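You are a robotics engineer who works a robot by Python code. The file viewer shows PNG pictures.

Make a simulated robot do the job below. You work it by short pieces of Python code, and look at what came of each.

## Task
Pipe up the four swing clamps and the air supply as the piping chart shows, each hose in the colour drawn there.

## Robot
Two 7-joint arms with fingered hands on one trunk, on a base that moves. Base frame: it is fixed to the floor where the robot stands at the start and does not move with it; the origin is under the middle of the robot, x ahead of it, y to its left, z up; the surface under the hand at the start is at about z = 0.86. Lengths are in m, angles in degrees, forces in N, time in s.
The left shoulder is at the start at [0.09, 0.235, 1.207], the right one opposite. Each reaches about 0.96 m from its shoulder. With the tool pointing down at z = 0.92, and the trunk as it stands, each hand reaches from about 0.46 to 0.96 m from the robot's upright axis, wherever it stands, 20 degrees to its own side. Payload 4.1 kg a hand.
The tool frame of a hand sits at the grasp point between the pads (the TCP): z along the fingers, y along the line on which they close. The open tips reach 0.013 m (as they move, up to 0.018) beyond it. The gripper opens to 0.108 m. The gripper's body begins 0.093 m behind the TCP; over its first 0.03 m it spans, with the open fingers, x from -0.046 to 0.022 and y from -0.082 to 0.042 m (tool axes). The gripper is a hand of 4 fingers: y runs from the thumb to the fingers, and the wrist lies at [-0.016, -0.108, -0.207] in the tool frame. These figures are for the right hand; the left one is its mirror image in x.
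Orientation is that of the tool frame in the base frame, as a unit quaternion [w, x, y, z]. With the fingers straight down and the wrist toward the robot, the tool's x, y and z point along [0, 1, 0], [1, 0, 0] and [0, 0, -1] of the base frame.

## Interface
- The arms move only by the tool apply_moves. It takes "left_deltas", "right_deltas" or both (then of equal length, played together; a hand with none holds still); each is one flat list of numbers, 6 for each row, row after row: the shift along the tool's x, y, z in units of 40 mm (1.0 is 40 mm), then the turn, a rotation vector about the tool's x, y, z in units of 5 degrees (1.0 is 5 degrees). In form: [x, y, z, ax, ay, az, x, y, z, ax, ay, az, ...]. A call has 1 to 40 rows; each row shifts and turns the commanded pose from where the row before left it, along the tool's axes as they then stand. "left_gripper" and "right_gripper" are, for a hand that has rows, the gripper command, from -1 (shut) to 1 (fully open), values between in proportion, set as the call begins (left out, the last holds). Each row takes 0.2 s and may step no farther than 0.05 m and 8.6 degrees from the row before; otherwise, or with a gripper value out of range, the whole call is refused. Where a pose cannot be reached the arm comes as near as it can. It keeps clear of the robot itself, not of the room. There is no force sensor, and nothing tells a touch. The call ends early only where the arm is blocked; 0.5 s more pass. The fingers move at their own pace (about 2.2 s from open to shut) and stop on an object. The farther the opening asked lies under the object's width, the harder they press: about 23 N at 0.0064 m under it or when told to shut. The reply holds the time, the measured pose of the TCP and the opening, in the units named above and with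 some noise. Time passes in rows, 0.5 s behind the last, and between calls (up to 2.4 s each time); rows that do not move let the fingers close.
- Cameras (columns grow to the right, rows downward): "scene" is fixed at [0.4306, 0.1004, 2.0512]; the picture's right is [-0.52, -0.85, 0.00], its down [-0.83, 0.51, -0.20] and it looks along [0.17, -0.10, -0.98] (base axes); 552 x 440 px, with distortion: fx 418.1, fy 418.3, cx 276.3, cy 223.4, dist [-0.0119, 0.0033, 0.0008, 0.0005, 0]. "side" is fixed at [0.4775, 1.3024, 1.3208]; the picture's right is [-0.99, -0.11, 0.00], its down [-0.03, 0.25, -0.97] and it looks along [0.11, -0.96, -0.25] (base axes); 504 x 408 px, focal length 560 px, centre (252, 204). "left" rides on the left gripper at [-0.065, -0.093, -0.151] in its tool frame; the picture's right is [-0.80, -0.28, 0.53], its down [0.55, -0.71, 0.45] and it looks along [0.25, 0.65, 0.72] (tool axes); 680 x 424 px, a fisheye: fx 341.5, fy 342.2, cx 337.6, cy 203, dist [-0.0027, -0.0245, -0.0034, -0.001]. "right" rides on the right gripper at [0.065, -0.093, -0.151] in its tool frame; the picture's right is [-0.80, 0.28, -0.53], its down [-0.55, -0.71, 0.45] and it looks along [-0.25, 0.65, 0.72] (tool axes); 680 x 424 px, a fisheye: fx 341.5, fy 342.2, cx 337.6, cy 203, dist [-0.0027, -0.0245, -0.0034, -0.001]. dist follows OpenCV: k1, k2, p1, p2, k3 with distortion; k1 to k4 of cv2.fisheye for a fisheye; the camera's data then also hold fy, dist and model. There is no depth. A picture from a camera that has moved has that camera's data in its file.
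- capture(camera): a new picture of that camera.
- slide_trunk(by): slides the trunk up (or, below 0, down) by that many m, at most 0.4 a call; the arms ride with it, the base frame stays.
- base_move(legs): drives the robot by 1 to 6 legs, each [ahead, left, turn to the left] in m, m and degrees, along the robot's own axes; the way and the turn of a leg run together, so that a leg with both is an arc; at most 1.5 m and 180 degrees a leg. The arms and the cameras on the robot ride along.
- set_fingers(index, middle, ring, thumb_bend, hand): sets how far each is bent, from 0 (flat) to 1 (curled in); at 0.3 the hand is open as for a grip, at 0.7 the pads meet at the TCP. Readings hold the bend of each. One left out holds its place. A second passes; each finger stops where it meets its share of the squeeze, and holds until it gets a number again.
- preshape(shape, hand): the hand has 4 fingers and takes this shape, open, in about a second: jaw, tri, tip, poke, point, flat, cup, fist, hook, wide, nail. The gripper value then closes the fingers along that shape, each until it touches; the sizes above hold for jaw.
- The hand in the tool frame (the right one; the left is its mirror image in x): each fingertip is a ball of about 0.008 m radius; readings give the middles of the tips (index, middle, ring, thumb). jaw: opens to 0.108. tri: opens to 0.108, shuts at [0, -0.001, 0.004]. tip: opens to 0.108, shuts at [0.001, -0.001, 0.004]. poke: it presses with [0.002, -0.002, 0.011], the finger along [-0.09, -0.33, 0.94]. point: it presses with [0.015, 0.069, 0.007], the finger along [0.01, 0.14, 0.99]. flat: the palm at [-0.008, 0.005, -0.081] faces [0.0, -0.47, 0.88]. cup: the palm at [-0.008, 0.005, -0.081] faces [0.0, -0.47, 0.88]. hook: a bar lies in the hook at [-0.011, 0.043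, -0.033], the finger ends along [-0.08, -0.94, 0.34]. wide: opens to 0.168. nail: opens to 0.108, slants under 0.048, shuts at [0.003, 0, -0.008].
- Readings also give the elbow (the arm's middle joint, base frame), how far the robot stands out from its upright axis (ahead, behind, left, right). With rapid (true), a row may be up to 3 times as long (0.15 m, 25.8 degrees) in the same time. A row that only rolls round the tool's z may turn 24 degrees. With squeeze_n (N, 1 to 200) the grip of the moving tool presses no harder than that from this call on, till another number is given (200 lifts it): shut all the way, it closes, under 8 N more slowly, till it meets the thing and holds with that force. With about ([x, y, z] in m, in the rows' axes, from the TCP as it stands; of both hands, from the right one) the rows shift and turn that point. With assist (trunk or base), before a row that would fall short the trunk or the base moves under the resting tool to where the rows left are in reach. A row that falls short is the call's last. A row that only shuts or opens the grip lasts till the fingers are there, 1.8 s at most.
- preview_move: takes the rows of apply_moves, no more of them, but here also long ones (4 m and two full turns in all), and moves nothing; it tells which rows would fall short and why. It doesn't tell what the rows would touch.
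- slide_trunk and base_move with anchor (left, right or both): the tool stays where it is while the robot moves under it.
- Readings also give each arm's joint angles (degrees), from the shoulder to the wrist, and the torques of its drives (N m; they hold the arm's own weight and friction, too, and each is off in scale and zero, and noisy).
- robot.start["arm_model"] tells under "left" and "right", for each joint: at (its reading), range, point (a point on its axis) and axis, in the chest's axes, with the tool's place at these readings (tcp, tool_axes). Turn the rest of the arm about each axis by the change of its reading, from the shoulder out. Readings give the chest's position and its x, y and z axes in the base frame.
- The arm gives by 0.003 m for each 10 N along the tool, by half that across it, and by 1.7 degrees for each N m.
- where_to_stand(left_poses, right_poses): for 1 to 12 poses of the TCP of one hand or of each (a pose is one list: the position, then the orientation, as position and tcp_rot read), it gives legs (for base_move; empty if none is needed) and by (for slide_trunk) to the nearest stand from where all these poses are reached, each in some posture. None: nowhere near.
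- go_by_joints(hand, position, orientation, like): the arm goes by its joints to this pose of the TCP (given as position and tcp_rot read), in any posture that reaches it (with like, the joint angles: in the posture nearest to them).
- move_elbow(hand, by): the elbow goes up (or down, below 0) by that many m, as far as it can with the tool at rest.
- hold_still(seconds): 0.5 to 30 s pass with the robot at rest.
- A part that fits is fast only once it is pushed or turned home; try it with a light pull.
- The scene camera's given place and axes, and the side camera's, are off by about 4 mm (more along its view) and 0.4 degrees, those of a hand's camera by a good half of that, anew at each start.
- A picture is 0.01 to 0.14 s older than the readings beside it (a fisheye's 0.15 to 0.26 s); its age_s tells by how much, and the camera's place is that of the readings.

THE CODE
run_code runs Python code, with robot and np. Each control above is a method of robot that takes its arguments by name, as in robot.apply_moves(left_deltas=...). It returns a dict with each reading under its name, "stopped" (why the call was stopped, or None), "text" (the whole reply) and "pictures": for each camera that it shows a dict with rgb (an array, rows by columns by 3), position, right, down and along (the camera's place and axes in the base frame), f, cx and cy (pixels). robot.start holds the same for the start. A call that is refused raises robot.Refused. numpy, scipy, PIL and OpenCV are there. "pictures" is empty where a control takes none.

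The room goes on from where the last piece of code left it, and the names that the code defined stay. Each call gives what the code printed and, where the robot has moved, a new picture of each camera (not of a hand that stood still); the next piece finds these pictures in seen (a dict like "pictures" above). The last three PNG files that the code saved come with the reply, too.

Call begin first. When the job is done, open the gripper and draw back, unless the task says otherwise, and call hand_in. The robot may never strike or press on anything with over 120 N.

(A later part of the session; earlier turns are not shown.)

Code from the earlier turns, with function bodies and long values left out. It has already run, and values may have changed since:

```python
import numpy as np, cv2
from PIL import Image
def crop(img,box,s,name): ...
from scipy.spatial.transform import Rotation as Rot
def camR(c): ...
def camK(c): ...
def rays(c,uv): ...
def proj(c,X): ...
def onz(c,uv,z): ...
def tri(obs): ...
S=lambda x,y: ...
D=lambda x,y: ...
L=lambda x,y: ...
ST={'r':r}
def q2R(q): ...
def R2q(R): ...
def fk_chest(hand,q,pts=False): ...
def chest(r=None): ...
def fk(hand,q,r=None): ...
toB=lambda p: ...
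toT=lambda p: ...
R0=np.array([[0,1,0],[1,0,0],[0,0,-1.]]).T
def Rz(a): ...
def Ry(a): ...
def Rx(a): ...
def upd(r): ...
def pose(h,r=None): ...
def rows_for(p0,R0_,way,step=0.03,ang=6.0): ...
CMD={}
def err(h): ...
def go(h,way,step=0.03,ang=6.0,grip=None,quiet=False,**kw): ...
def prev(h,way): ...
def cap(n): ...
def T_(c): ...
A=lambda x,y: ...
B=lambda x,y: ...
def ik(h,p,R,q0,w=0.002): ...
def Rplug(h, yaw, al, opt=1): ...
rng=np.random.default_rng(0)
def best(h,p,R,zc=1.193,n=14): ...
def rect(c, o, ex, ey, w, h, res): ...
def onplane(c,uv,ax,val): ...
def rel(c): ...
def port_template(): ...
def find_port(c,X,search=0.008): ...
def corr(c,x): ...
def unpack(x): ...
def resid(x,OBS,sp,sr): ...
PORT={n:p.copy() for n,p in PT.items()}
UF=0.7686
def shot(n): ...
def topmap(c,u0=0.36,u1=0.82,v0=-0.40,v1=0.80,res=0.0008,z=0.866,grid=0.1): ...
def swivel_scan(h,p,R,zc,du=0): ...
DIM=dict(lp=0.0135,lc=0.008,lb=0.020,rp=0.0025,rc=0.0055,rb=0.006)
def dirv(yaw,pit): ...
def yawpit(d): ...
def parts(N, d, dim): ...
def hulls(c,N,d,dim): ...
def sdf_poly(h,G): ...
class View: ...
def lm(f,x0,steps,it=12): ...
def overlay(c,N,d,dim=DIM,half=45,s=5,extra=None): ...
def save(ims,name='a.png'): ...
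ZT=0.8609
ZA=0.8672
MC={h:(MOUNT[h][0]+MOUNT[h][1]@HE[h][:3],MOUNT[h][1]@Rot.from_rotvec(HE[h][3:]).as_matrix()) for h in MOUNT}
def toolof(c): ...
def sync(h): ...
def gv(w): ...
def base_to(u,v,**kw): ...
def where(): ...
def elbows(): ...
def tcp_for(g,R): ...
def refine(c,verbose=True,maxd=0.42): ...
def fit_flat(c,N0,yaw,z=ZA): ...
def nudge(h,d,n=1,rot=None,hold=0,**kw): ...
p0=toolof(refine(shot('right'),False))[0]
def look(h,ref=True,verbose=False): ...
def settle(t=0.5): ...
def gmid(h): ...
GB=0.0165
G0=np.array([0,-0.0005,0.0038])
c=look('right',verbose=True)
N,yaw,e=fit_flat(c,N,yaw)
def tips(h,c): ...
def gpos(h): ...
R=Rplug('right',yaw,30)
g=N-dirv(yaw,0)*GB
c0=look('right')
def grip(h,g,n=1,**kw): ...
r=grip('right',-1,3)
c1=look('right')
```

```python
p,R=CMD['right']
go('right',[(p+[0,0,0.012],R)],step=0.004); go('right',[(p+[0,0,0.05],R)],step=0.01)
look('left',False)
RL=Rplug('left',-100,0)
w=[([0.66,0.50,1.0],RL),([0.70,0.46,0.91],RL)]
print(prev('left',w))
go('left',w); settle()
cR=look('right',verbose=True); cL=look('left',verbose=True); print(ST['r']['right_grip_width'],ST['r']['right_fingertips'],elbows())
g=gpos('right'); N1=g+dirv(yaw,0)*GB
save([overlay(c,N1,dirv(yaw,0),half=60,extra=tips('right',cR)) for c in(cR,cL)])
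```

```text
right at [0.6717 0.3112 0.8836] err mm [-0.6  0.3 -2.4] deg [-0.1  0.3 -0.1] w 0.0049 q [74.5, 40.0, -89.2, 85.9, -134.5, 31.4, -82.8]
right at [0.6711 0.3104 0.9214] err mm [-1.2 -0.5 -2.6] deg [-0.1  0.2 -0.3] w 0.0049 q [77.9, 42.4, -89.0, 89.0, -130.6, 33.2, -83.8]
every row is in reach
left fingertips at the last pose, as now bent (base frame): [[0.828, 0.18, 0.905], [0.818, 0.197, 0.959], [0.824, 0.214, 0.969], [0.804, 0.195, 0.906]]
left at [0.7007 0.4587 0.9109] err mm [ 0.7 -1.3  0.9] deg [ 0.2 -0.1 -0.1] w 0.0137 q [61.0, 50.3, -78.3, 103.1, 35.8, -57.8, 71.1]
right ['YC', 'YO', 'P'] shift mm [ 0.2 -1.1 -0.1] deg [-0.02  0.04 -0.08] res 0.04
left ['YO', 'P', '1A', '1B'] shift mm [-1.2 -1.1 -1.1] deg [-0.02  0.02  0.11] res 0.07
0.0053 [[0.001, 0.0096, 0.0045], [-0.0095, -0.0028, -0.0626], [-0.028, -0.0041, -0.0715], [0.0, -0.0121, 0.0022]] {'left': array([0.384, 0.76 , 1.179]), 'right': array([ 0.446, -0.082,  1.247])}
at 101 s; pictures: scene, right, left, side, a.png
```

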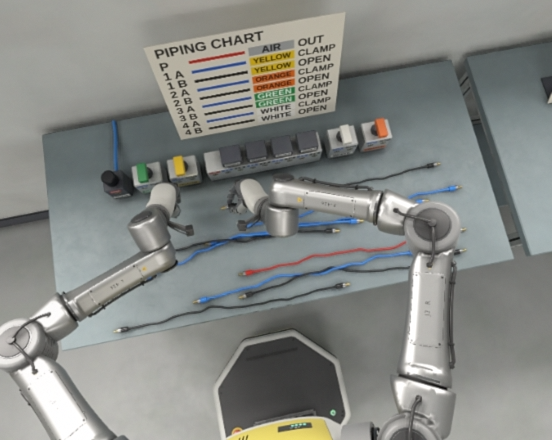

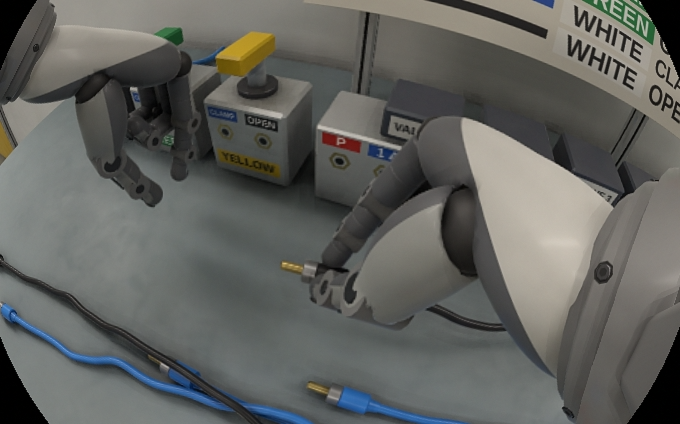

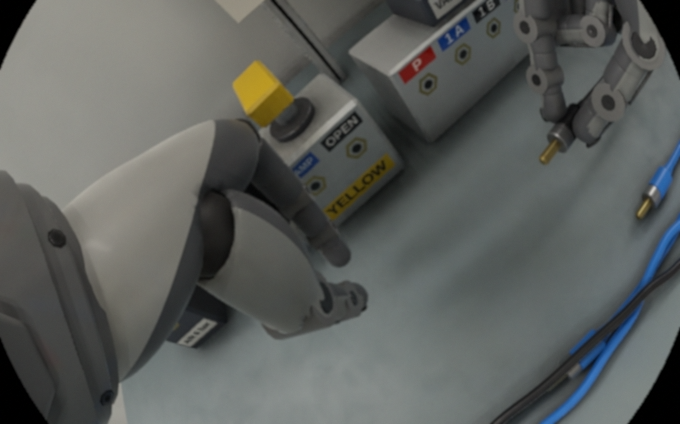

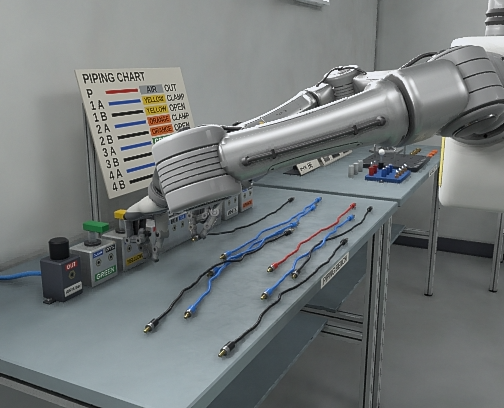

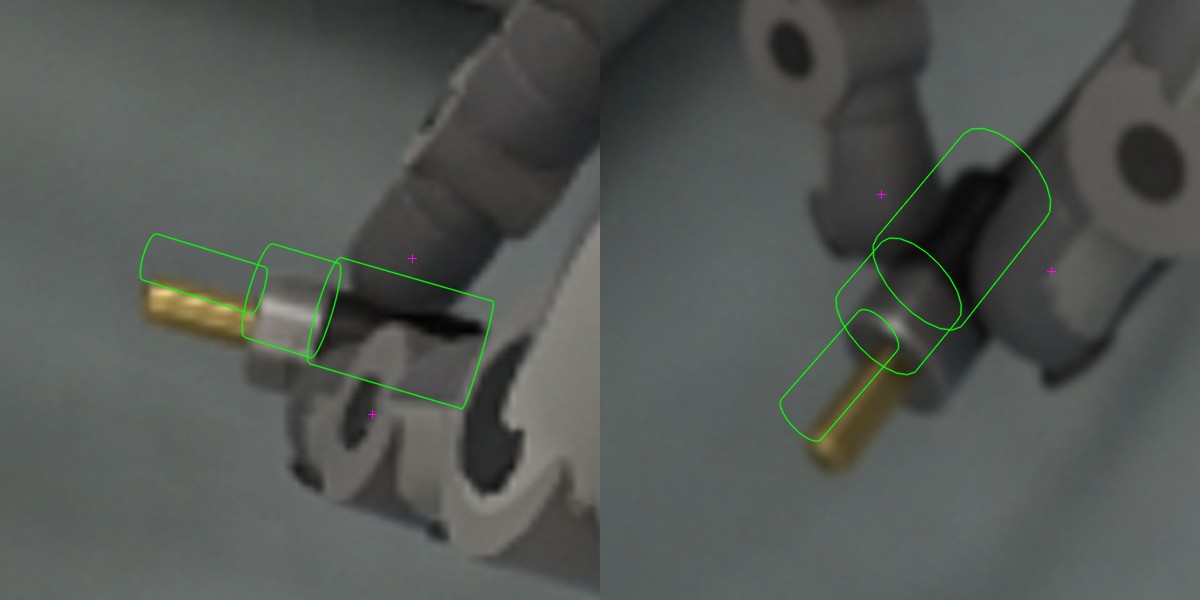

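```python
def brass(c):
    I=c['rgb'].astype(float); return np.clip((I[...,0]+I[...,1])/2-I[...,2]-8,0,None)*(I[...,0]>=I[...,1]*0.98)*(I[...,1]>I[...,0]*0.6)
def pin_blob(c,X,rad=0.012):
    uv=proj(c,X)[0]; px=c['f']/np.linalg.norm(X-c['position']); b=brass(c)
    m=(b>22).astype(np.uint8); n,lab,st,ce=cv2.connectedComponentsWithStats(m)
    exp=0.0135*0.005*px*px; bestk=None
    for k in range(1,n):
        d=np.linalg.norm(ce[k]-uv)
        if d<rad*px and 0.15*exp<st[k,4]<2.5*exp and (bestk is None or d<bestk[0]): bestk=(d,k)
    if bestk is None: return None
    return ce[bestk[1]]
def fit_free(cs,N0,d0,back=0.009,prior=None):
    pc=N0+d0*0.007; bl=[(c,pin_blob(c,pc)) for c in cs]; bl=[b for b in bl if b[1] is not None]
    if len(bl)>=2: N0=tri(bl)[0]-d0*0.007
    x=np.r_[N0,yawpit(d0)]
    for rep in range(2):
        V=[View(c,x[:3],dirv(*x[3:5]),back=back,pad=0.008) for c in cs]
        f=lambda x:np.concatenate([v.res(x[:3],dirv(*x[3:5]),DIM) for v in V]+([prior(x[:3],dirv(*x[3:5]))] if prior else []))
        x,e=lm(f,x,[2e-4]*3+[.8,.8])
    return x[:3],dirv(*x[3:5]),e
N1,d1,e=fit_free([cR,cL],N1,dirv(yaw,0)); print(N1,yawpit(d1),e)
p,R=toolof(cR); print('in tool',R.T@(N1-p),R.T@d1, 'axis at pinch',R.T@(N1-d1*GB-p))
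save([overlay(c,N1,d1,half=50,s=6,extra=tips('right',cR)) for c in(cR,cL)])
```

```text
[0.6677 0.3268 0.9128] (np.float64(94.17441266359428), np.float64(-1.819593289205915)) 3.7590087999064186
in tool [ 0.0112 -0.0021  0.0164] [ 0.8501 -0.0397  0.5252] axis at pinch [-0.0029 -0.0014  0.0078]
at 101 s; pictures: a.png
```

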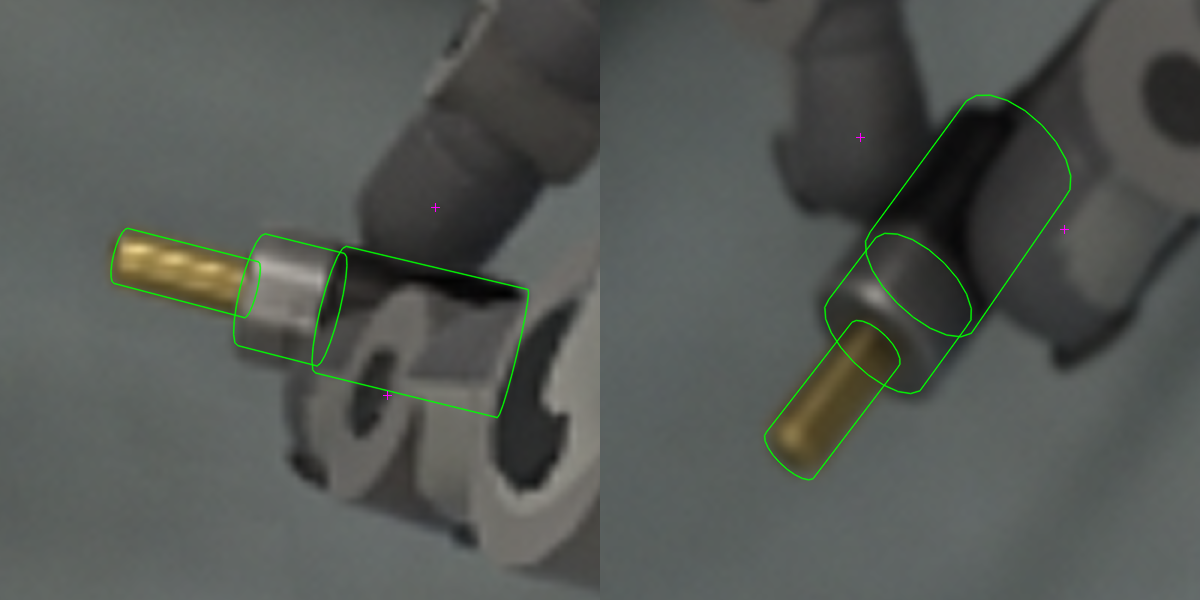

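```python
SPH=np.array([[0,0.014,0.004,.011],[0,-0.014,0.003,.011],[0.002,0.024,-0.02,.013],[0.005,0.033,-0.045,.014],[0.006,0.033,-0.075,.017],[0,-0.03,-0.018,.014],[0,-0.042,-0.045,.02],[-0.005,-0.045,-0.08,.025],
 [-0.01,0.01,-0.048,.018],[-0.03,0.01,-0.058,.02],[-0.025,0.028,-0.07,.02],[-0.012,0.0,-0.10,.038],[-0.012,-0.04,-0.13,.04],[-0.016,-0.075,-0.165,.048],[-0.016,-0.108,-0.207,.072],[0.065,-0.095,-0.156,.022],[0.04,-0.095,-0.17,.015]])
def spheres(h,p,R):
    s=SPH.copy()
    if h=='left': s[:,0]*=-1
    return np.c_[p+s[:,:3]@R.T,s[:,3]]
def clear(a,b): return (np.linalg.norm(a[:,None,:3]-b[None,:,:3],axis=2)-a[:,None,3]-b[None,:,3]).min()
BOX=[([UF,-0.175,0],[0.85,0.645,0.94]),([0.772,0.06,0],[0.85,0.325,0.955]),([0.765,0.39,0],[0.85,0.645,0.99]),([0.765,-0.16,0],[0.85,0.0,0.99]),([0.845,-0.02,0],[1,0.415,1.1]),([0.875,-0.02,0],[1,0.415,1.31]),([0.37,-1.5,0],[1.1,0.85,ZT])]
def envclear(s):
    o=[]
    for lo,hi in BOX: o.append((np.linalg.norm(s[:,:3]-np.clip(s[:,:3],lo,hi),axis=1)-s[:,3]))
    return np.min(o,0)
def segclear(a,b,s):
    e=b-a;t=np.clip((s[:,:3]-a)@e/(e@e),0,1); return (np.linalg.norm(a+t[:,None]*e-s[:,:3],axis=1)-s[:,3]).min()
def vcam(h,p,R,like):
    c=dict(like); t,Rc=MC[h]; c['position']=p+R@t; c['right'],c['down'],c['along']=(R@Rc).T; return c
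LIKE={'left':cL,'right':cR}
def Robs(h,yaw,fw,side):
    # natural hand, fingers tipped forward by fw, rolled by side, turned by yaw (mirrored for right)
    s=1 if h=='left' else -1
    return Rz(s*yaw)@Ry(-fw)@Rx(s*side)@R0
Rins=Rplug('right',0,30); Nn=PORT['2B']-[0.02,0,0]; pins=tcp_for(Nn-[GB,0,-0.004],Rins)
sR=spheres('right',pins,Rins); own=vcam('right',pins,Rins,cR); pin=Nn+[0.007,0,0]
res=[]
for i in range(60000):
    yaw,fw,side=rng.uniform(-70,40),rng.uniform(-10,60),rng.uniform(-50,50)
    R=Robs('left',yaw,fw,side); az,el,dist=rng.uniform(40,88),rng.uniform(5,60),rng.uniform(0.16,0.32)
    cp=pin+dist*np.array([-np.cos(np.radians(az))*np.cos(np.radians(el)),np.sin(np.radians(az))*np.cos(np.radians(el)),np.sin(np.radians(el))])
    p=cp-R@MC['left'][0]; c=vcam('left',p,R,cL); uv=proj(c,pin)[0]
    if not(385<uv[0]<620 and 35<uv[1]<390 and np.linalg.norm(uv-[337,203])<300): continue
    s=spheres('left',p,R)
    if envclear(s).min()<0.025 or clear(s,sR)<0.025: continue
    if min(segclear(cp,Nn-[0.002,0,0],sR),segclear(cp,pin,sR))<0.002: continue
    a=(pin-cp)[1:];b=(pin-own['position'])[1:]; ang=np.degrees(np.arccos(a@b/np.linalg.norm(a)/np.linalg.norm(b)))
    res.append((np.sin(np.radians(ang))/dist*np.sin(np.radians(az)),yaw,fw,side,az,el,dist,ang,*(p-PORT['2B']),*uv))
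res=np.array(sorted(res,reverse=True)); print(len(res)); print(res[:14].round(2))
```

```text
102
[[  1.95 -31.17  59.45  42.73  87.8   23.59   0.31  37.42   0.14   0.36   0.17 505.69  95.89]
 [  1.89 -20.61  36.78  47.97  81.43  27.11   0.29  33.65   0.1    0.36   0.15 507.18  37.86]
 [  1.87 -12.75  56.79  17.51  87.97  26.44   0.3   34.57   0.15   0.34   0.15 586.08 127.24]
 [  1.86  -1.05  55.67  16.03  82.54  30.85   0.27  29.96   0.12   0.33   0.14 514.37 165.76]
 [  1.86 -13.5   52.77  25.84  81.98  29.07   0.28  31.72   0.12   0.33   0.15 600.52 106.4 ]
 [  1.86 -26.22  57.88  44.67  81.81  25.84   0.31  34.96   0.11   0.36   0.18 499.45 101.76]
 [  1.83 -22.83  57.28  33.6   86.59  33.06   0.25  27.92   0.14   0.29   0.17 523.6  139.46]
 [  1.79  -5.89  52.54  20.27  84.63  31.41   0.27  29.51   0.13   0.33   0.14 528.48 153.64]
 [  1.78 -16.07  54.79  30.54  84.98  28.79   0.3   32.14   0.13   0.35   0.16 513.41 128.85]
 [  1.76   2.06  46.57  25.81  81.16  26.9    0.31  33.85   0.08   0.41   0.14 385.59 181.79]
 [  1.72   6.2   59.92  -1.81  81.68  34.44   0.25  26.3    0.13   0.29   0.15 614.41 214.79]
 [  1.68 -24.2   51.83  42.21  78.98  31.47   0.28  29.08   0.1    0.33   0.18 579.62  77.59]
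 [  1.62  13.92  59.57  -7.58  87.79  33.31   0.29  27.7    0.15   0.33   0.16 466.18 212.59]
 [  1.61  13.96  53.25  -3.37  82.7   34.28   0.27  26.53   0.12   0.32   0.14 573.72 217.51]]
at 101 s; pictures: none, as the robot has not moved
```

```python
HOLD={}
p,R=toolof(cR); HOLD['right']=(R.T@(N1-p),R.T@d1)
def align(a,b):
    v=np.cross(a,b); return Rot.from_rotvec(v/(np.linalg.norm(v)+1e-12)*np.arctan2(np.linalg.norm(v),a@b)).as_matrix()
def pose_for(h,Nw,yaw=0,al=30,pit=0):
    n,d=HOLD[h]; R=Rplug(h,yaw,al); R=align(R@d,dirv(yaw,pit))@R
    return np.asarray(Nw,float)-R@n,R
def plug(h):
    p,R=CMD[h]; return p+R@HOLD[h][0],R@HOLD[h][1]
go('left',[([0.64,0.62,1.0],R0)])
tgt=PORT['2B']
w=[pose_for('right',[0.68,0.26,0.925],50),pose_for('right',tgt+[-0.05,0,0.01],0),pose_for('right',tgt+[-0.0285,0,0],0)]
print(prev('right',w)); print([envclear(spheres('right',*a)).min() for a in w])
go('right',w,step=0.02,ang=5); settle()
c=look('right',verbose=True); N2,d2=plug('right'); print(N2-tgt,yawpit(d2),elbows(),ST['r']['right_grip_width'])
save([overlay(c,N2,d2,half=70,s=6,extra=[tgt])])
```

```text
left at [0.6411 0.6209 0.9981] err mm [ 1.1  0.9 -1.9] deg [ 0.2 -0.1 -0.1] w 0.0137 q [60.0, 76.4, -74.0, 120.2, 44.1, -58.0, 72.9]
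every row is in reach
right fingertips at the last pose, as now bent (base frame): [[0.745, -0.078, 0.914], [0.709, -0.05, 0.966], [0.691, -0.041, 0.963], [0.752, -0.058, 0.915]]
[np.float64(0.05779074023912724), np.float64(0.0521108545471667), np.float64(0.03366359222704997)]
right at [0.7221 0.1942 0.9175] err mm [0.3 1.1 0.1] deg [-0.1  0.1 -0.2] w 0.0 q [81.3, 24.6, -88.1, 70.1, -130.6, 97.7, -11.4]
right ['1B', '2A', '2B'] shift mm [-0.4  0.   0.2] deg [-0.04  0.05  0.06] res 0.07
[-0.0282  0.0014  0.0007] (np.float64(-0.021001030583014987), np.float64(-0.07018997781905154)) {'left': array([0.282, 0.867, 1.265]), 'right': array([0.472, 0.032, 1.226])} 0.0
at 109 s; pictures: scene, right, left, side, a.png
```

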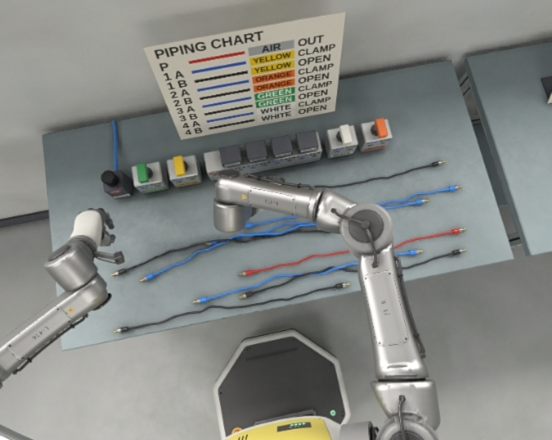

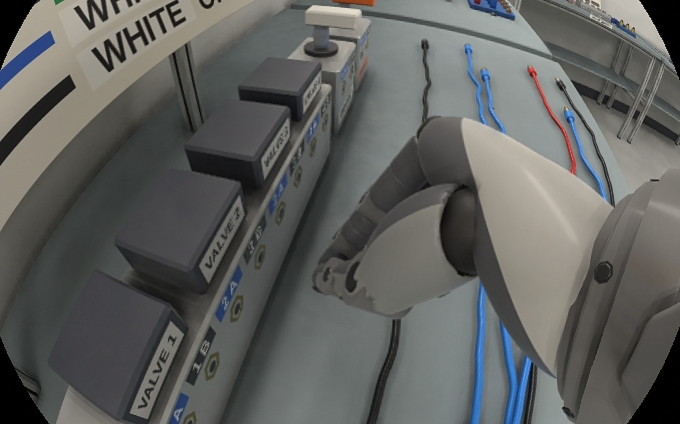

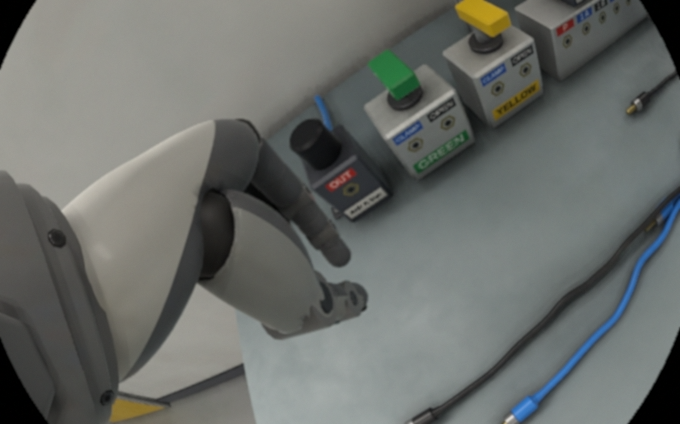

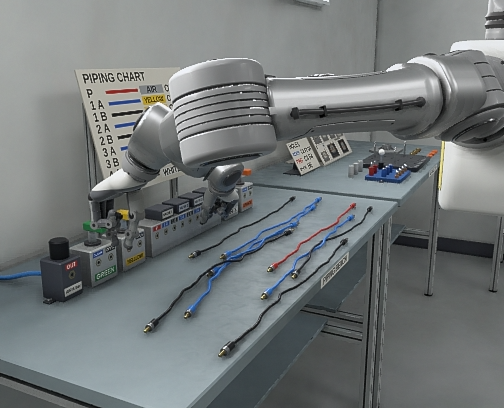

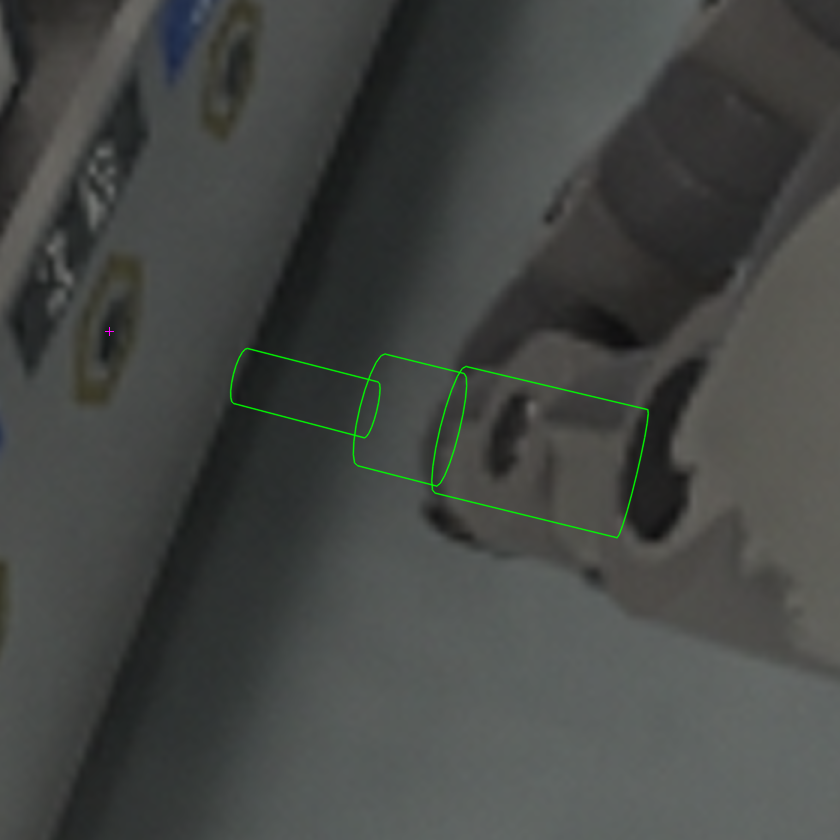

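```python
R=Rplug('right',90,30)
go('right',[([0.68,0.22,0.95],Rplug('right',20,30)),([0.66,0.30,0.95],R)],grip=gv(0.03))
r=upd(robot.preshape(shape='nail',hand='right')); print(r['right_fingertips'],r['right_grip_width'])
look('left',False)
go('left',[([0.68,0.50,0.93],Robs('left',-25,25,10))])
ims=[];ims2=[]
for w_ in(0.04,0.024,0.012,0.0):
    r=grip('right',gv(w_),2); settle(); r=ST['r']; print(w_,r['right_grip_width'],r['right_fingertips'],r['right_bend'])
    cR=look('right');cL=look('left'); g=gpos('right')
    ims.append(overlay(cL,g+[0,0.02,0],dirv(90,0),half=45,s=4,extra=tips('right',cR)));ims2.append(overlay(cR,g+[0,0.02,0],dirv(90,0),half=45,s=4,extra=tips('right',cR)))
Image.fromarray(np.vstack([np.hstack(ims),np.hstack(ims2)])).save('a.png')
```

```text
right at [0.6618 0.3001 0.9483] err mm [ 1.8  0.1 -1.7] deg [0.  0.1 0. ] w 0.0288 q [90.1, 43.6, -101.8, 94.7, -133.8, 30.7, -66.7]
[[0.0, 0.0605, 0.0033], [-0.0102, -0.0042, -0.0515], [-0.0265, -0.0069, -0.059], [-0.0063, -0.0612, 0.0017]] 0.106
left at [0.6787 0.5019 0.9309] err mm [-1.3  1.9  0.9] deg [0.1 0.1 0.1] w 0.0137 q [42.8, 59.4, -71.2, 110.5, -7.6, -43.0, 76.9]
0.04 0.0403 [[0.0008, 0.0288, -0.0086], [-0.0102, -0.0042, -0.0515], [-0.0274, -0.0081, -0.0597], [-0.0007, -0.0277, -0.0093]] [0.62, 0.93, 0.95, 0.29]
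0.024 0.0246 [[0.002, 0.0201, -0.0078], [-0.0102, -0.0042, -0.0515], [-0.0271, -0.0078, -0.0585], [0.0, -0.0196, -0.0083]] [0.7, 0.93, 0.95, 0.3]
0.012 0.0122 [[0.0027, 0.013, -0.0079], [-0.0084, -0.0035, -0.0512], [-0.0273, -0.0082, -0.059], [0.0002, -0.015, -0.0093]] [0.72, 0.93, 0.95, 0.29]
0.0 0.0001 [[0.0046, 0.005, -0.0077], [-0.0093, -0.0041, -0.0605], [-0.0273, -0.006, -0.0685], [0.0037, -0.0035, -0.0101]] [0.74, 0.99, 1.0, 0.77]
at 124 s; pictures: scene, right, left, side, a.png
```

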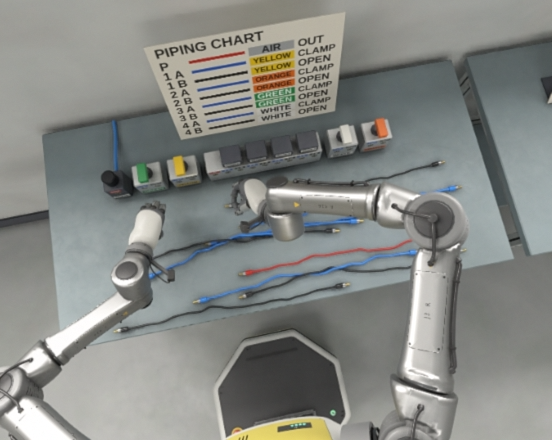

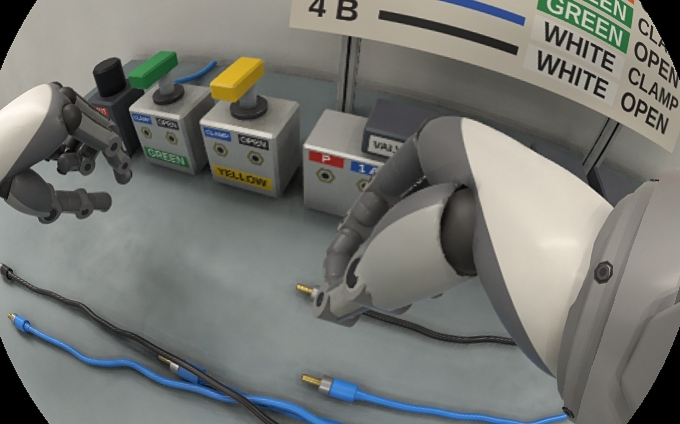

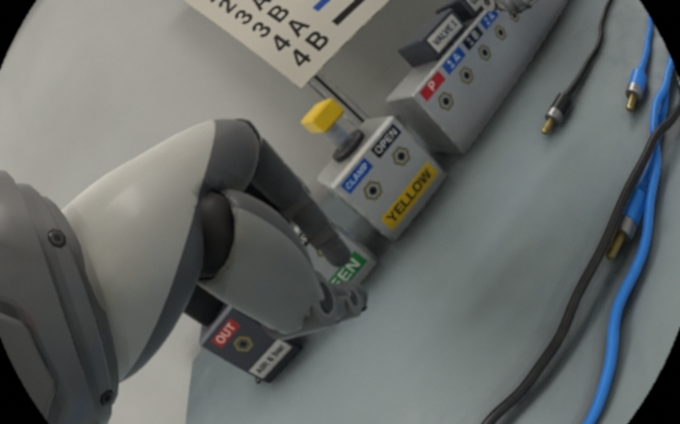

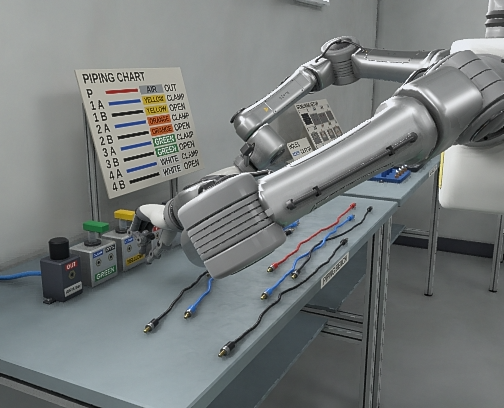

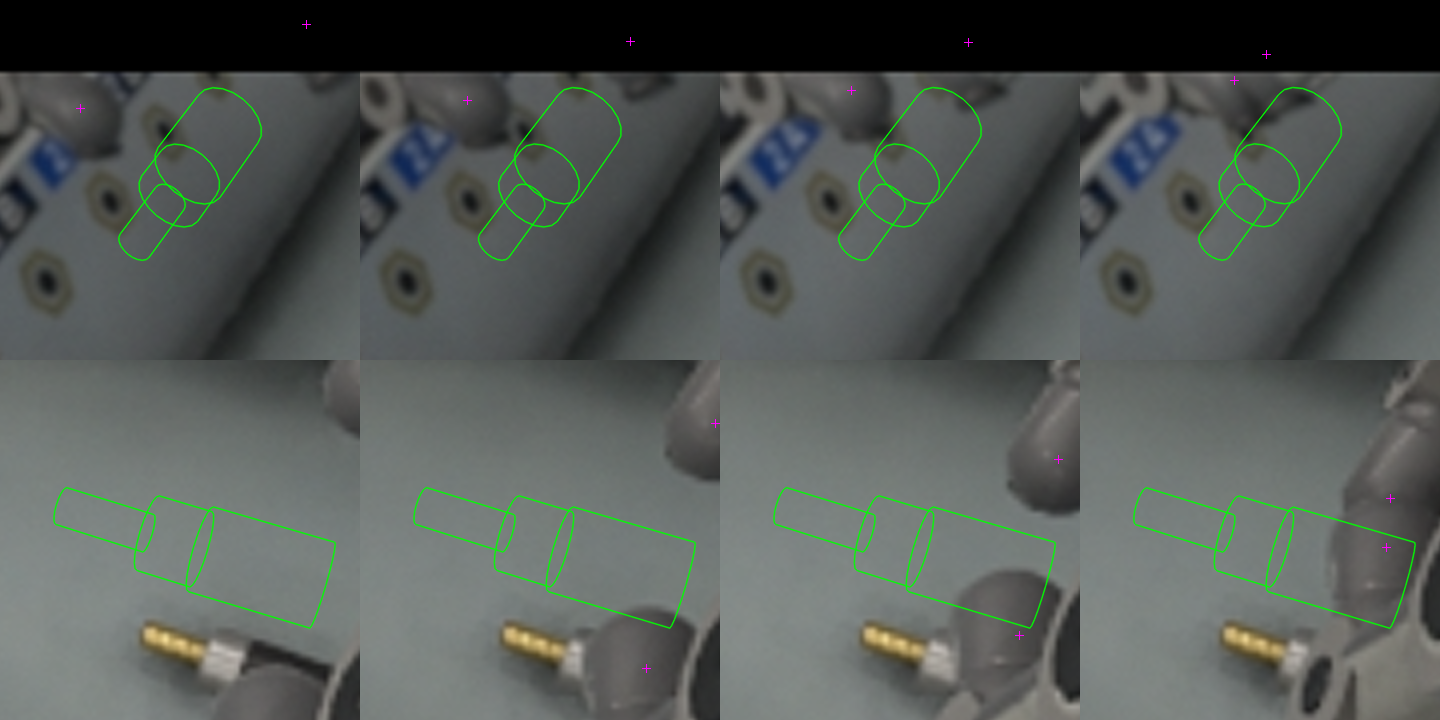

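```python
print(elbows())
go('left',[([0.69,0.47,0.93],Robs('left',-12,0,0))])
r=upd(robot.move_elbow(hand='left',by=0.15)); print(elbows())
go('right',[([0.665,0.33,0.905],Rplug('right',90,10))],grip=gv(0.03))
def zoom(c,X,half=45,s=4,extra=None):
    ce=proj(c,X)[0]; x0,y0=(ce-half).round().astype(int)
    M=np.array([[s,0,-(x0-0.5)*s-0.5],[0,s,-(y0-0.5)*s-0.5]],float)
    im=cv2.warpAffine(c['rgb'],M,(int(2*half*s),int(2*half*s)),flags=cv2.INTER_CUBIC)
    im=(255*(im/255.)**0.75).astype(np.uint8)
    if extra is not None:
        for p in proj(c,extra): cv2.drawMarker(im,tuple((M[:,:2]@p+M[:,2]).round().astype(int).tolist()),(255,0,255),cv2.MARKER_CROSS,9,1)
    return im
ims=[];ims2=[]
for w_ in(0.024,0.012,0.006):
    r=grip('right',gv(w_),2); settle(); r=ST['r']; print(w_,r['right_grip_width'],r['right_fingertips'],r['right_bend'])
    cR=look('right');cL=look('left'); t=tips('right',cR); g=t.mean(0)
    ims.append(zoom(cL,g+[0,0,0.01],half=58,s=4,extra=t));ims2.append(zoom(cR,g,half=58,s=4,extra=t))
Image.fromarray(np.vstack([np.hstack(ims),np.hstack(ims2)])).save('a.png')
```

```text
{'left': array([0.297, 0.826, 1.132]), 'right': array([ 0.45 , -0.069,  1.318])}
left at [0.6937 0.4711 0.9285] err mm [ 3.7  1.1 -1.5] deg [-0.2  0.1  0.2] w 0.0137 q [62.6, 54.0, -78.9, 106.3, 38.4, -56.4, 69.9]
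{'left': array([0.417, 0.721, 1.35 ]), 'right': array([ 0.451, -0.067,  1.317])}
right at [0.6654 0.3302 0.9059] err mm [0.4 0.2 0.9] deg [ 0.2 -0.   0.3] w 0.0286 q [96.4, 27.9, -109.5, 84.7, -123.8, 43.5, -74.9]
0.024 0.0231 [[0.002, 0.0205, -0.0063], [-0.0086, -0.0039, -0.0511], [-0.0272, -0.0083, -0.0585], [-0.0005, -0.0198, -0.0093]] [0.7, 0.93, 0.95, 0.29]
0.012 0.0119 [[0.0018, 0.0138, -0.007], [-0.0086, -0.0039, -0.0511], [-0.0272, -0.0077, -0.0602], [0.0008, -0.0137, -0.0091]] [0.72, 0.93, 0.95, 0.3]
0.006 0.0063 [[0.0033, 0.0109, -0.007], [-0.0093, -0.0046, -0.0503], [-0.0272, -0.0077, -0.0602], [0.0026, -0.0105, -0.0084]] [0.73, 0.93, 0.95, 0.3]
at 133 s; pictures: scene, right, left, side, a.png
```

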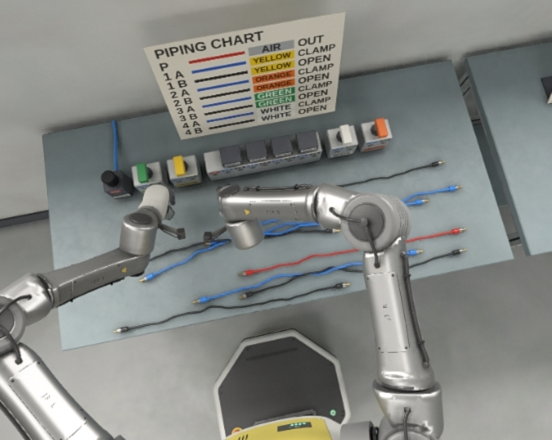

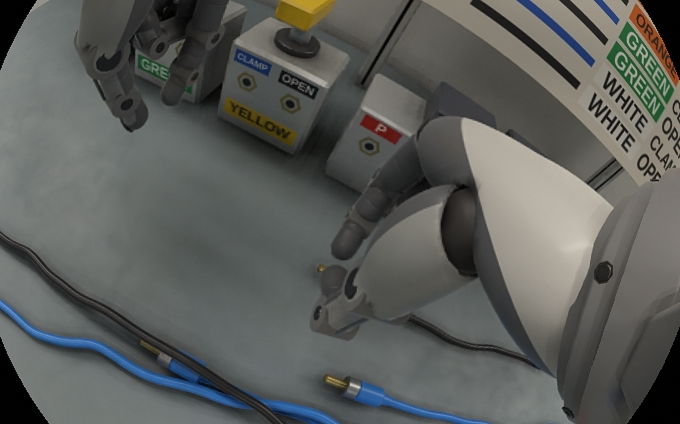

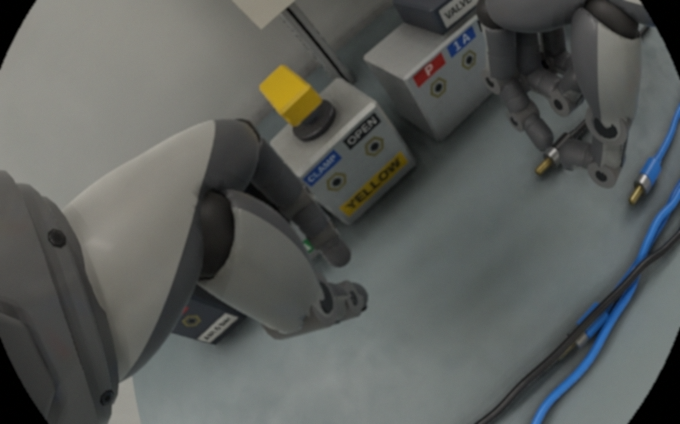

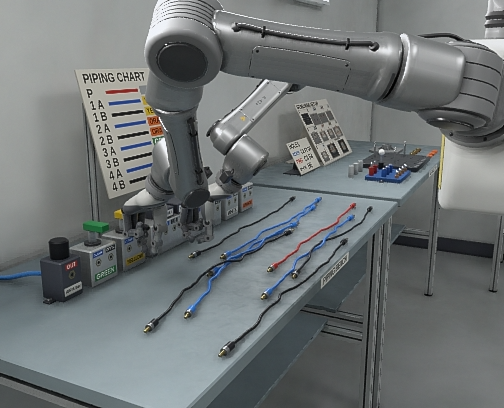

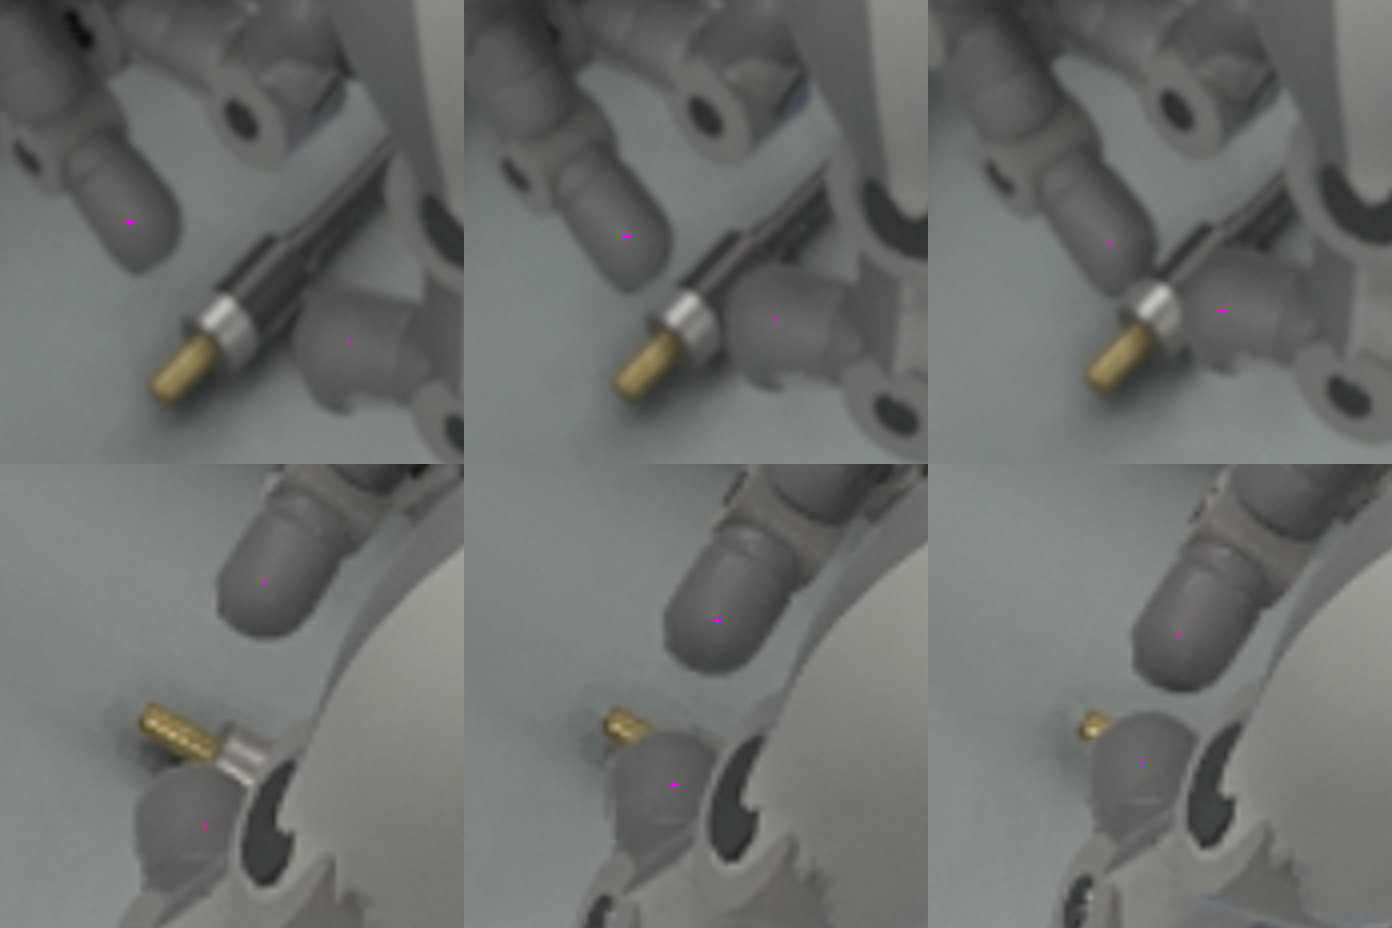

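```python
G0=np.array([0.002,0,-0.008])
cL=look('left'); N,yaw,e=fit_flat(cL,[0.669,0.326],92); print(N,yaw,e)
look('right')
AL=25
R=Rplug('right',yaw,AL); g=N-dirv(yaw,0)*GB
go('right',[(tcp_for(g+[0,0,0.016],R),R)],grip=gv(0.026),step=0.015); settle()
c=look('right'); N_,yaw_,e=fit_flat(c,N,yaw); print(N_,yaw_,e,gpos('right')-g,ST['r']['right_joint torques'])
for z in(0.8735,0.870,0.8675):
    go('right',[(tcp_for([g[0],g[1],z],R),R)],step=0.006,quiet=True); settle(); c0=look('right'); print(z,gpos('right')-g,ST['r']['right_joint torques'],ST['r']['right_fingertips'][0::3])
    if gpos('right')[2]-z>0.0015: break
c0L=look('left')
r=grip('right',-1,3,squeeze_n=8); settle(); c1=look('right');c1L=look('left'); print(gpos('right')-g,r['right_grip_width'],r['right_fingertips'][0::3],r['right_joint torques'])
Image.fromarray(np.vstack([np.hstack([zoom(c,g,50,5) for c in cc]) for cc in((c0,c1),(c0L,c1L))])).save('a.png')
```

```text
[0.6781 0.3309 0.8672] 93.1356931170255 4.928867059608508
right at [0.6806 0.3172 0.8757] err mm [1.7 1.3 0.6] deg [-0.1 -0.1 -0.1] w 0.0256 q [86.4, 34.4, -105.3, 83.0, -134.6, 27.8, -71.3]
[0.6779 0.3309 0.8672] 90.86844722414376 7.85634163094782 [0.0002 0.0005 0.0163] [24.9, 7.22, 8.23, -0.5, 0.1, -0.51, -0.03]
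0.8735 [-0.0001 -0.0012  0.0047] [24.49, 6.47, 8.2, -0.44, 0.09, -0.56, -0.07] [[0.0028, 0.0209, -0.0062], [-0.0004, -0.0208, -0.0082]]
0.87 [ 0.0003 -0.0004  0.0038] [25.39, 6.8, 7.98, -0.54, 0.16, -0.64, -0.13] [[0.0028, 0.0209, -0.0062], [-0.0004, -0.0208, -0.0082]]
0.8675 [-0.0002 -0.      0.002 ] [22.8, 6.21, 5.95, -0.56, 0.1, -0.21, -0.3] [[0.0019, 0.021, -0.0081], [-0.0004, -0.0208, -0.0082]]
[0.0005 0.0004 0.0007] 0.0104 [[0.0036, 0.0133, -0.007], [0.0007, -0.0142, -0.0087]] [22.37, 5.68, 7.07, -0.5, 0.13, -0.33, -0.13]
at 139 s; pictures: scene, right, side, a.png
```

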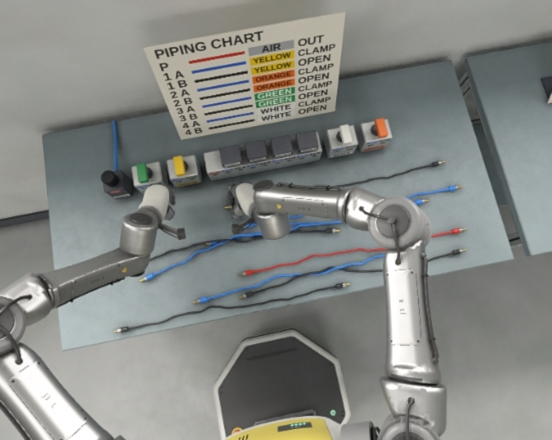

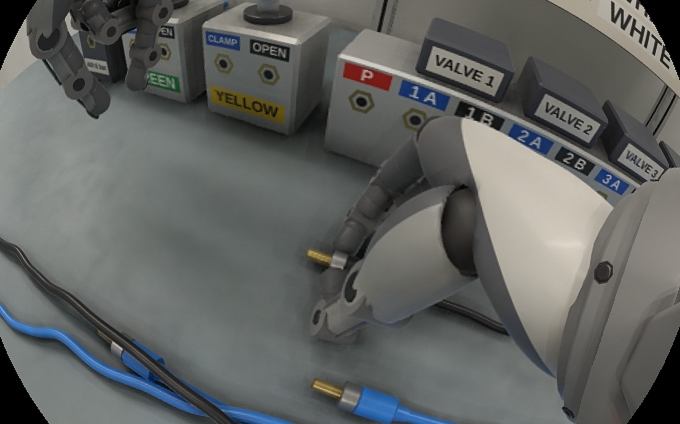

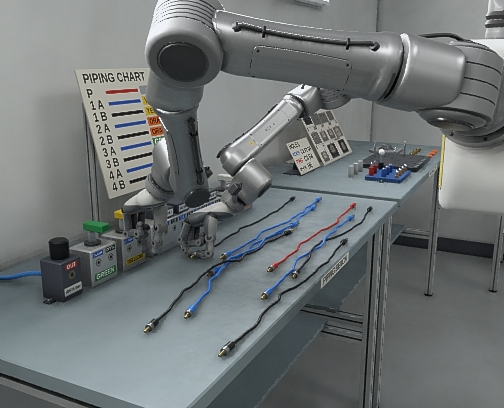

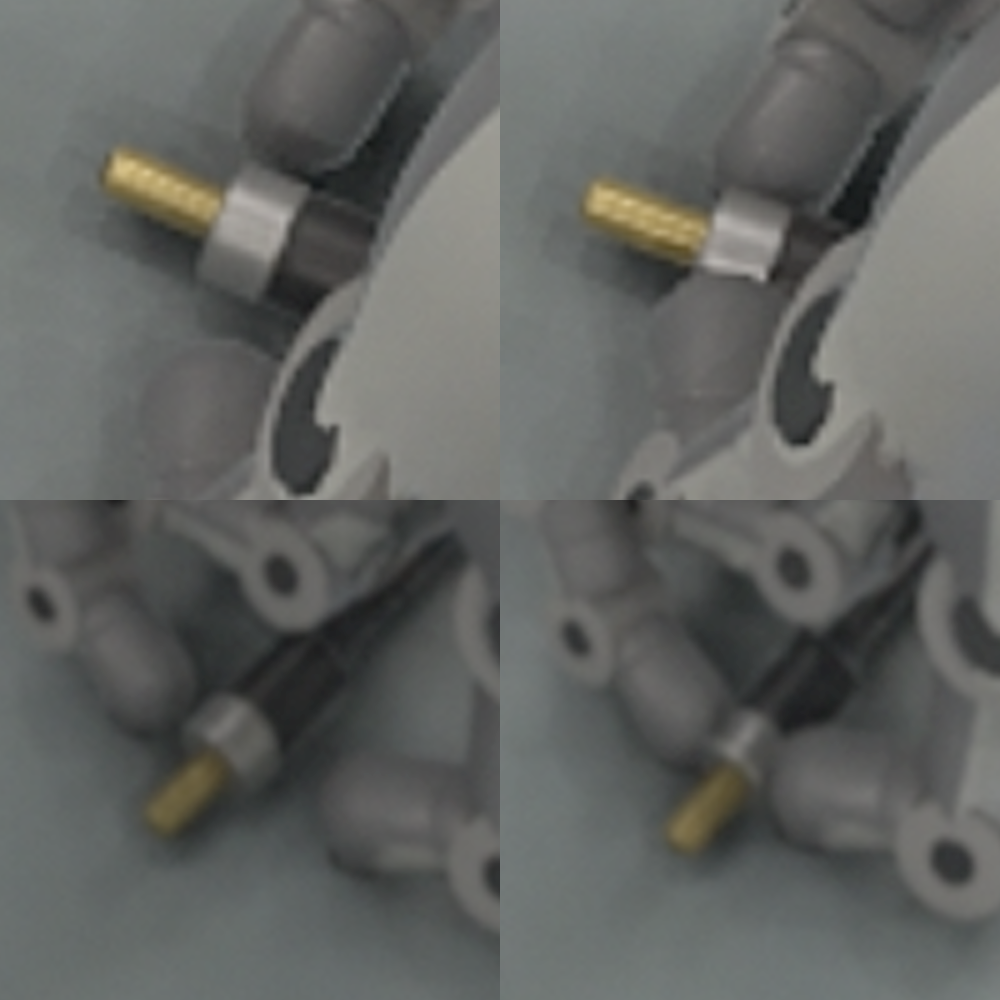

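```python
save([overlay(cL,N,dirv(yaw,0),half=40,s=4),overlay(c,N_,dirv(yaw_,0),half=40,s=4),overlay(c0,N_,dirv(yaw_,0),half=40,s=4),overlay(c1,N_,dirv(yaw_,0),half=40,s=4,extra=tips('right',c1))])
N1,d1,e=fit_free([c1,c1L],N-[0,0.01,0],dirv(yaw,0)); print(N1,yawpit(d1),e)
```

```text
[0.6782 0.3192 0.8673] (np.float64(88.35972893736997), np.float64(-3.383241262880251)) 4.3091037119990405
at 139 s; pictures: a.png
```

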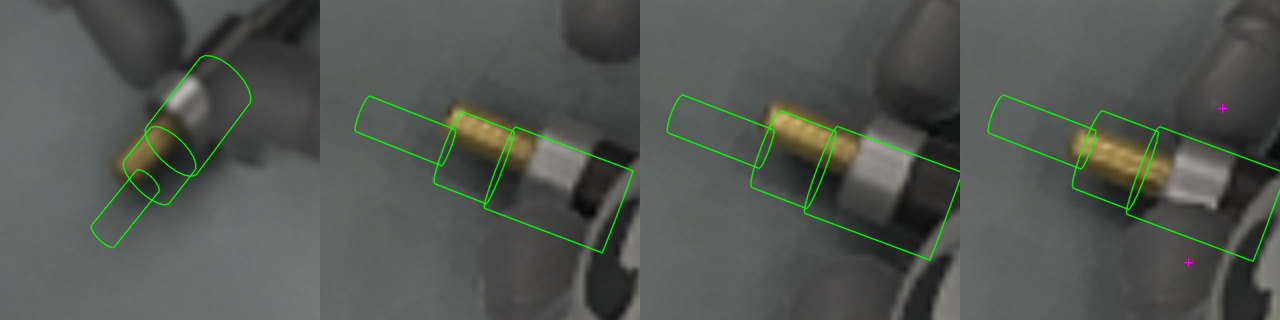

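```python
def pin_score(c,N,d):
    h=hulls(c,N,d,DIM)[0]; b=brass(c)>20
    m=np.zeros(b.shape,np.uint8); cv2.fillConvexPoly(m,(h*16).astype(np.int32),1,8,4)
    big=cv2.dilate(m,np.ones((9,9),np.uint8))>0
    return float((b&(m>0)).sum()/max(1,((b&big)|(m>0)).sum()))
def fit_flat(c,N0,yaw,z=ZA,back=0.031,rad=0.02):
    N0=np.r_[N0[:2],z]; b=pin_blob(c,N0+dirv(yaw,0)*0.007,rad)
    if b is None: print('no pin seen'); return N0,yaw,0
    pc=onz(c,b,z)[0]; bestr=None
    for y in np.arange(yaw-30,yaw+31,6):
        Nn=pc-dirv(y,0)*0.007; V=View(c,Nn,dirv(y,0),back=0.02); e=np.sqrt(np.mean(V.res(Nn,dirv(y,0),DIM)**2))/np.sqrt(np.mean((V.I-V.I.mean(0))**2))
        if bestr is None or e<bestr[0]: bestr=(e,y,Nn)
    x=np.r_[bestr[2][:2],bestr[1]]
    for rep in range(2):
        V=View(c,np.r_[x[:2],z],dirv(x[2],0),back=back)
        x,e=lm(lambda x:V.res(np.r_[x[:2],z],dirv(x[2],0),DIM),x,[2e-4]*2+[.7])
    N=np.r_[x[:2],z]
    return N,x[2],round(pin_score(c,N,dirv(x[2],0)),2)
grip('right',gv(0.028),2); look('right'); p,R=CMD['right']
go('right',[(p+[0,0,0.012],R),(p+[0,-0.012,0.012],R)],step=0.008); settle()
c=look('right'); N,yaw,e=fit_flat(c,N1,90,back=0.012); print(N,yaw,e)
cL=look('left'); N_,yaw_,e=fit_flat(cL,N1,90); print(N_,yaw_,e)
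save([overlay(c,N,dirv(yaw,0)),overlay(cL,N_,dirv(yaw_,0))])
```

```text
right at [0.679  0.3057 0.8691] err mm [-0.4  1.1 -4. ] deg [ 0.2  0.  -0.1] w 0.0271 q [84.3, 35.1, -105.0, 82.8, -137.3, 26.8, -70.3]
[0.6788 0.3193 0.8672] 87.97465413573401 0.68
[0.6786 0.3192 0.8672] 88.42303983608357 0.56
at 143 s; pictures: scene, right, side, a.png
```

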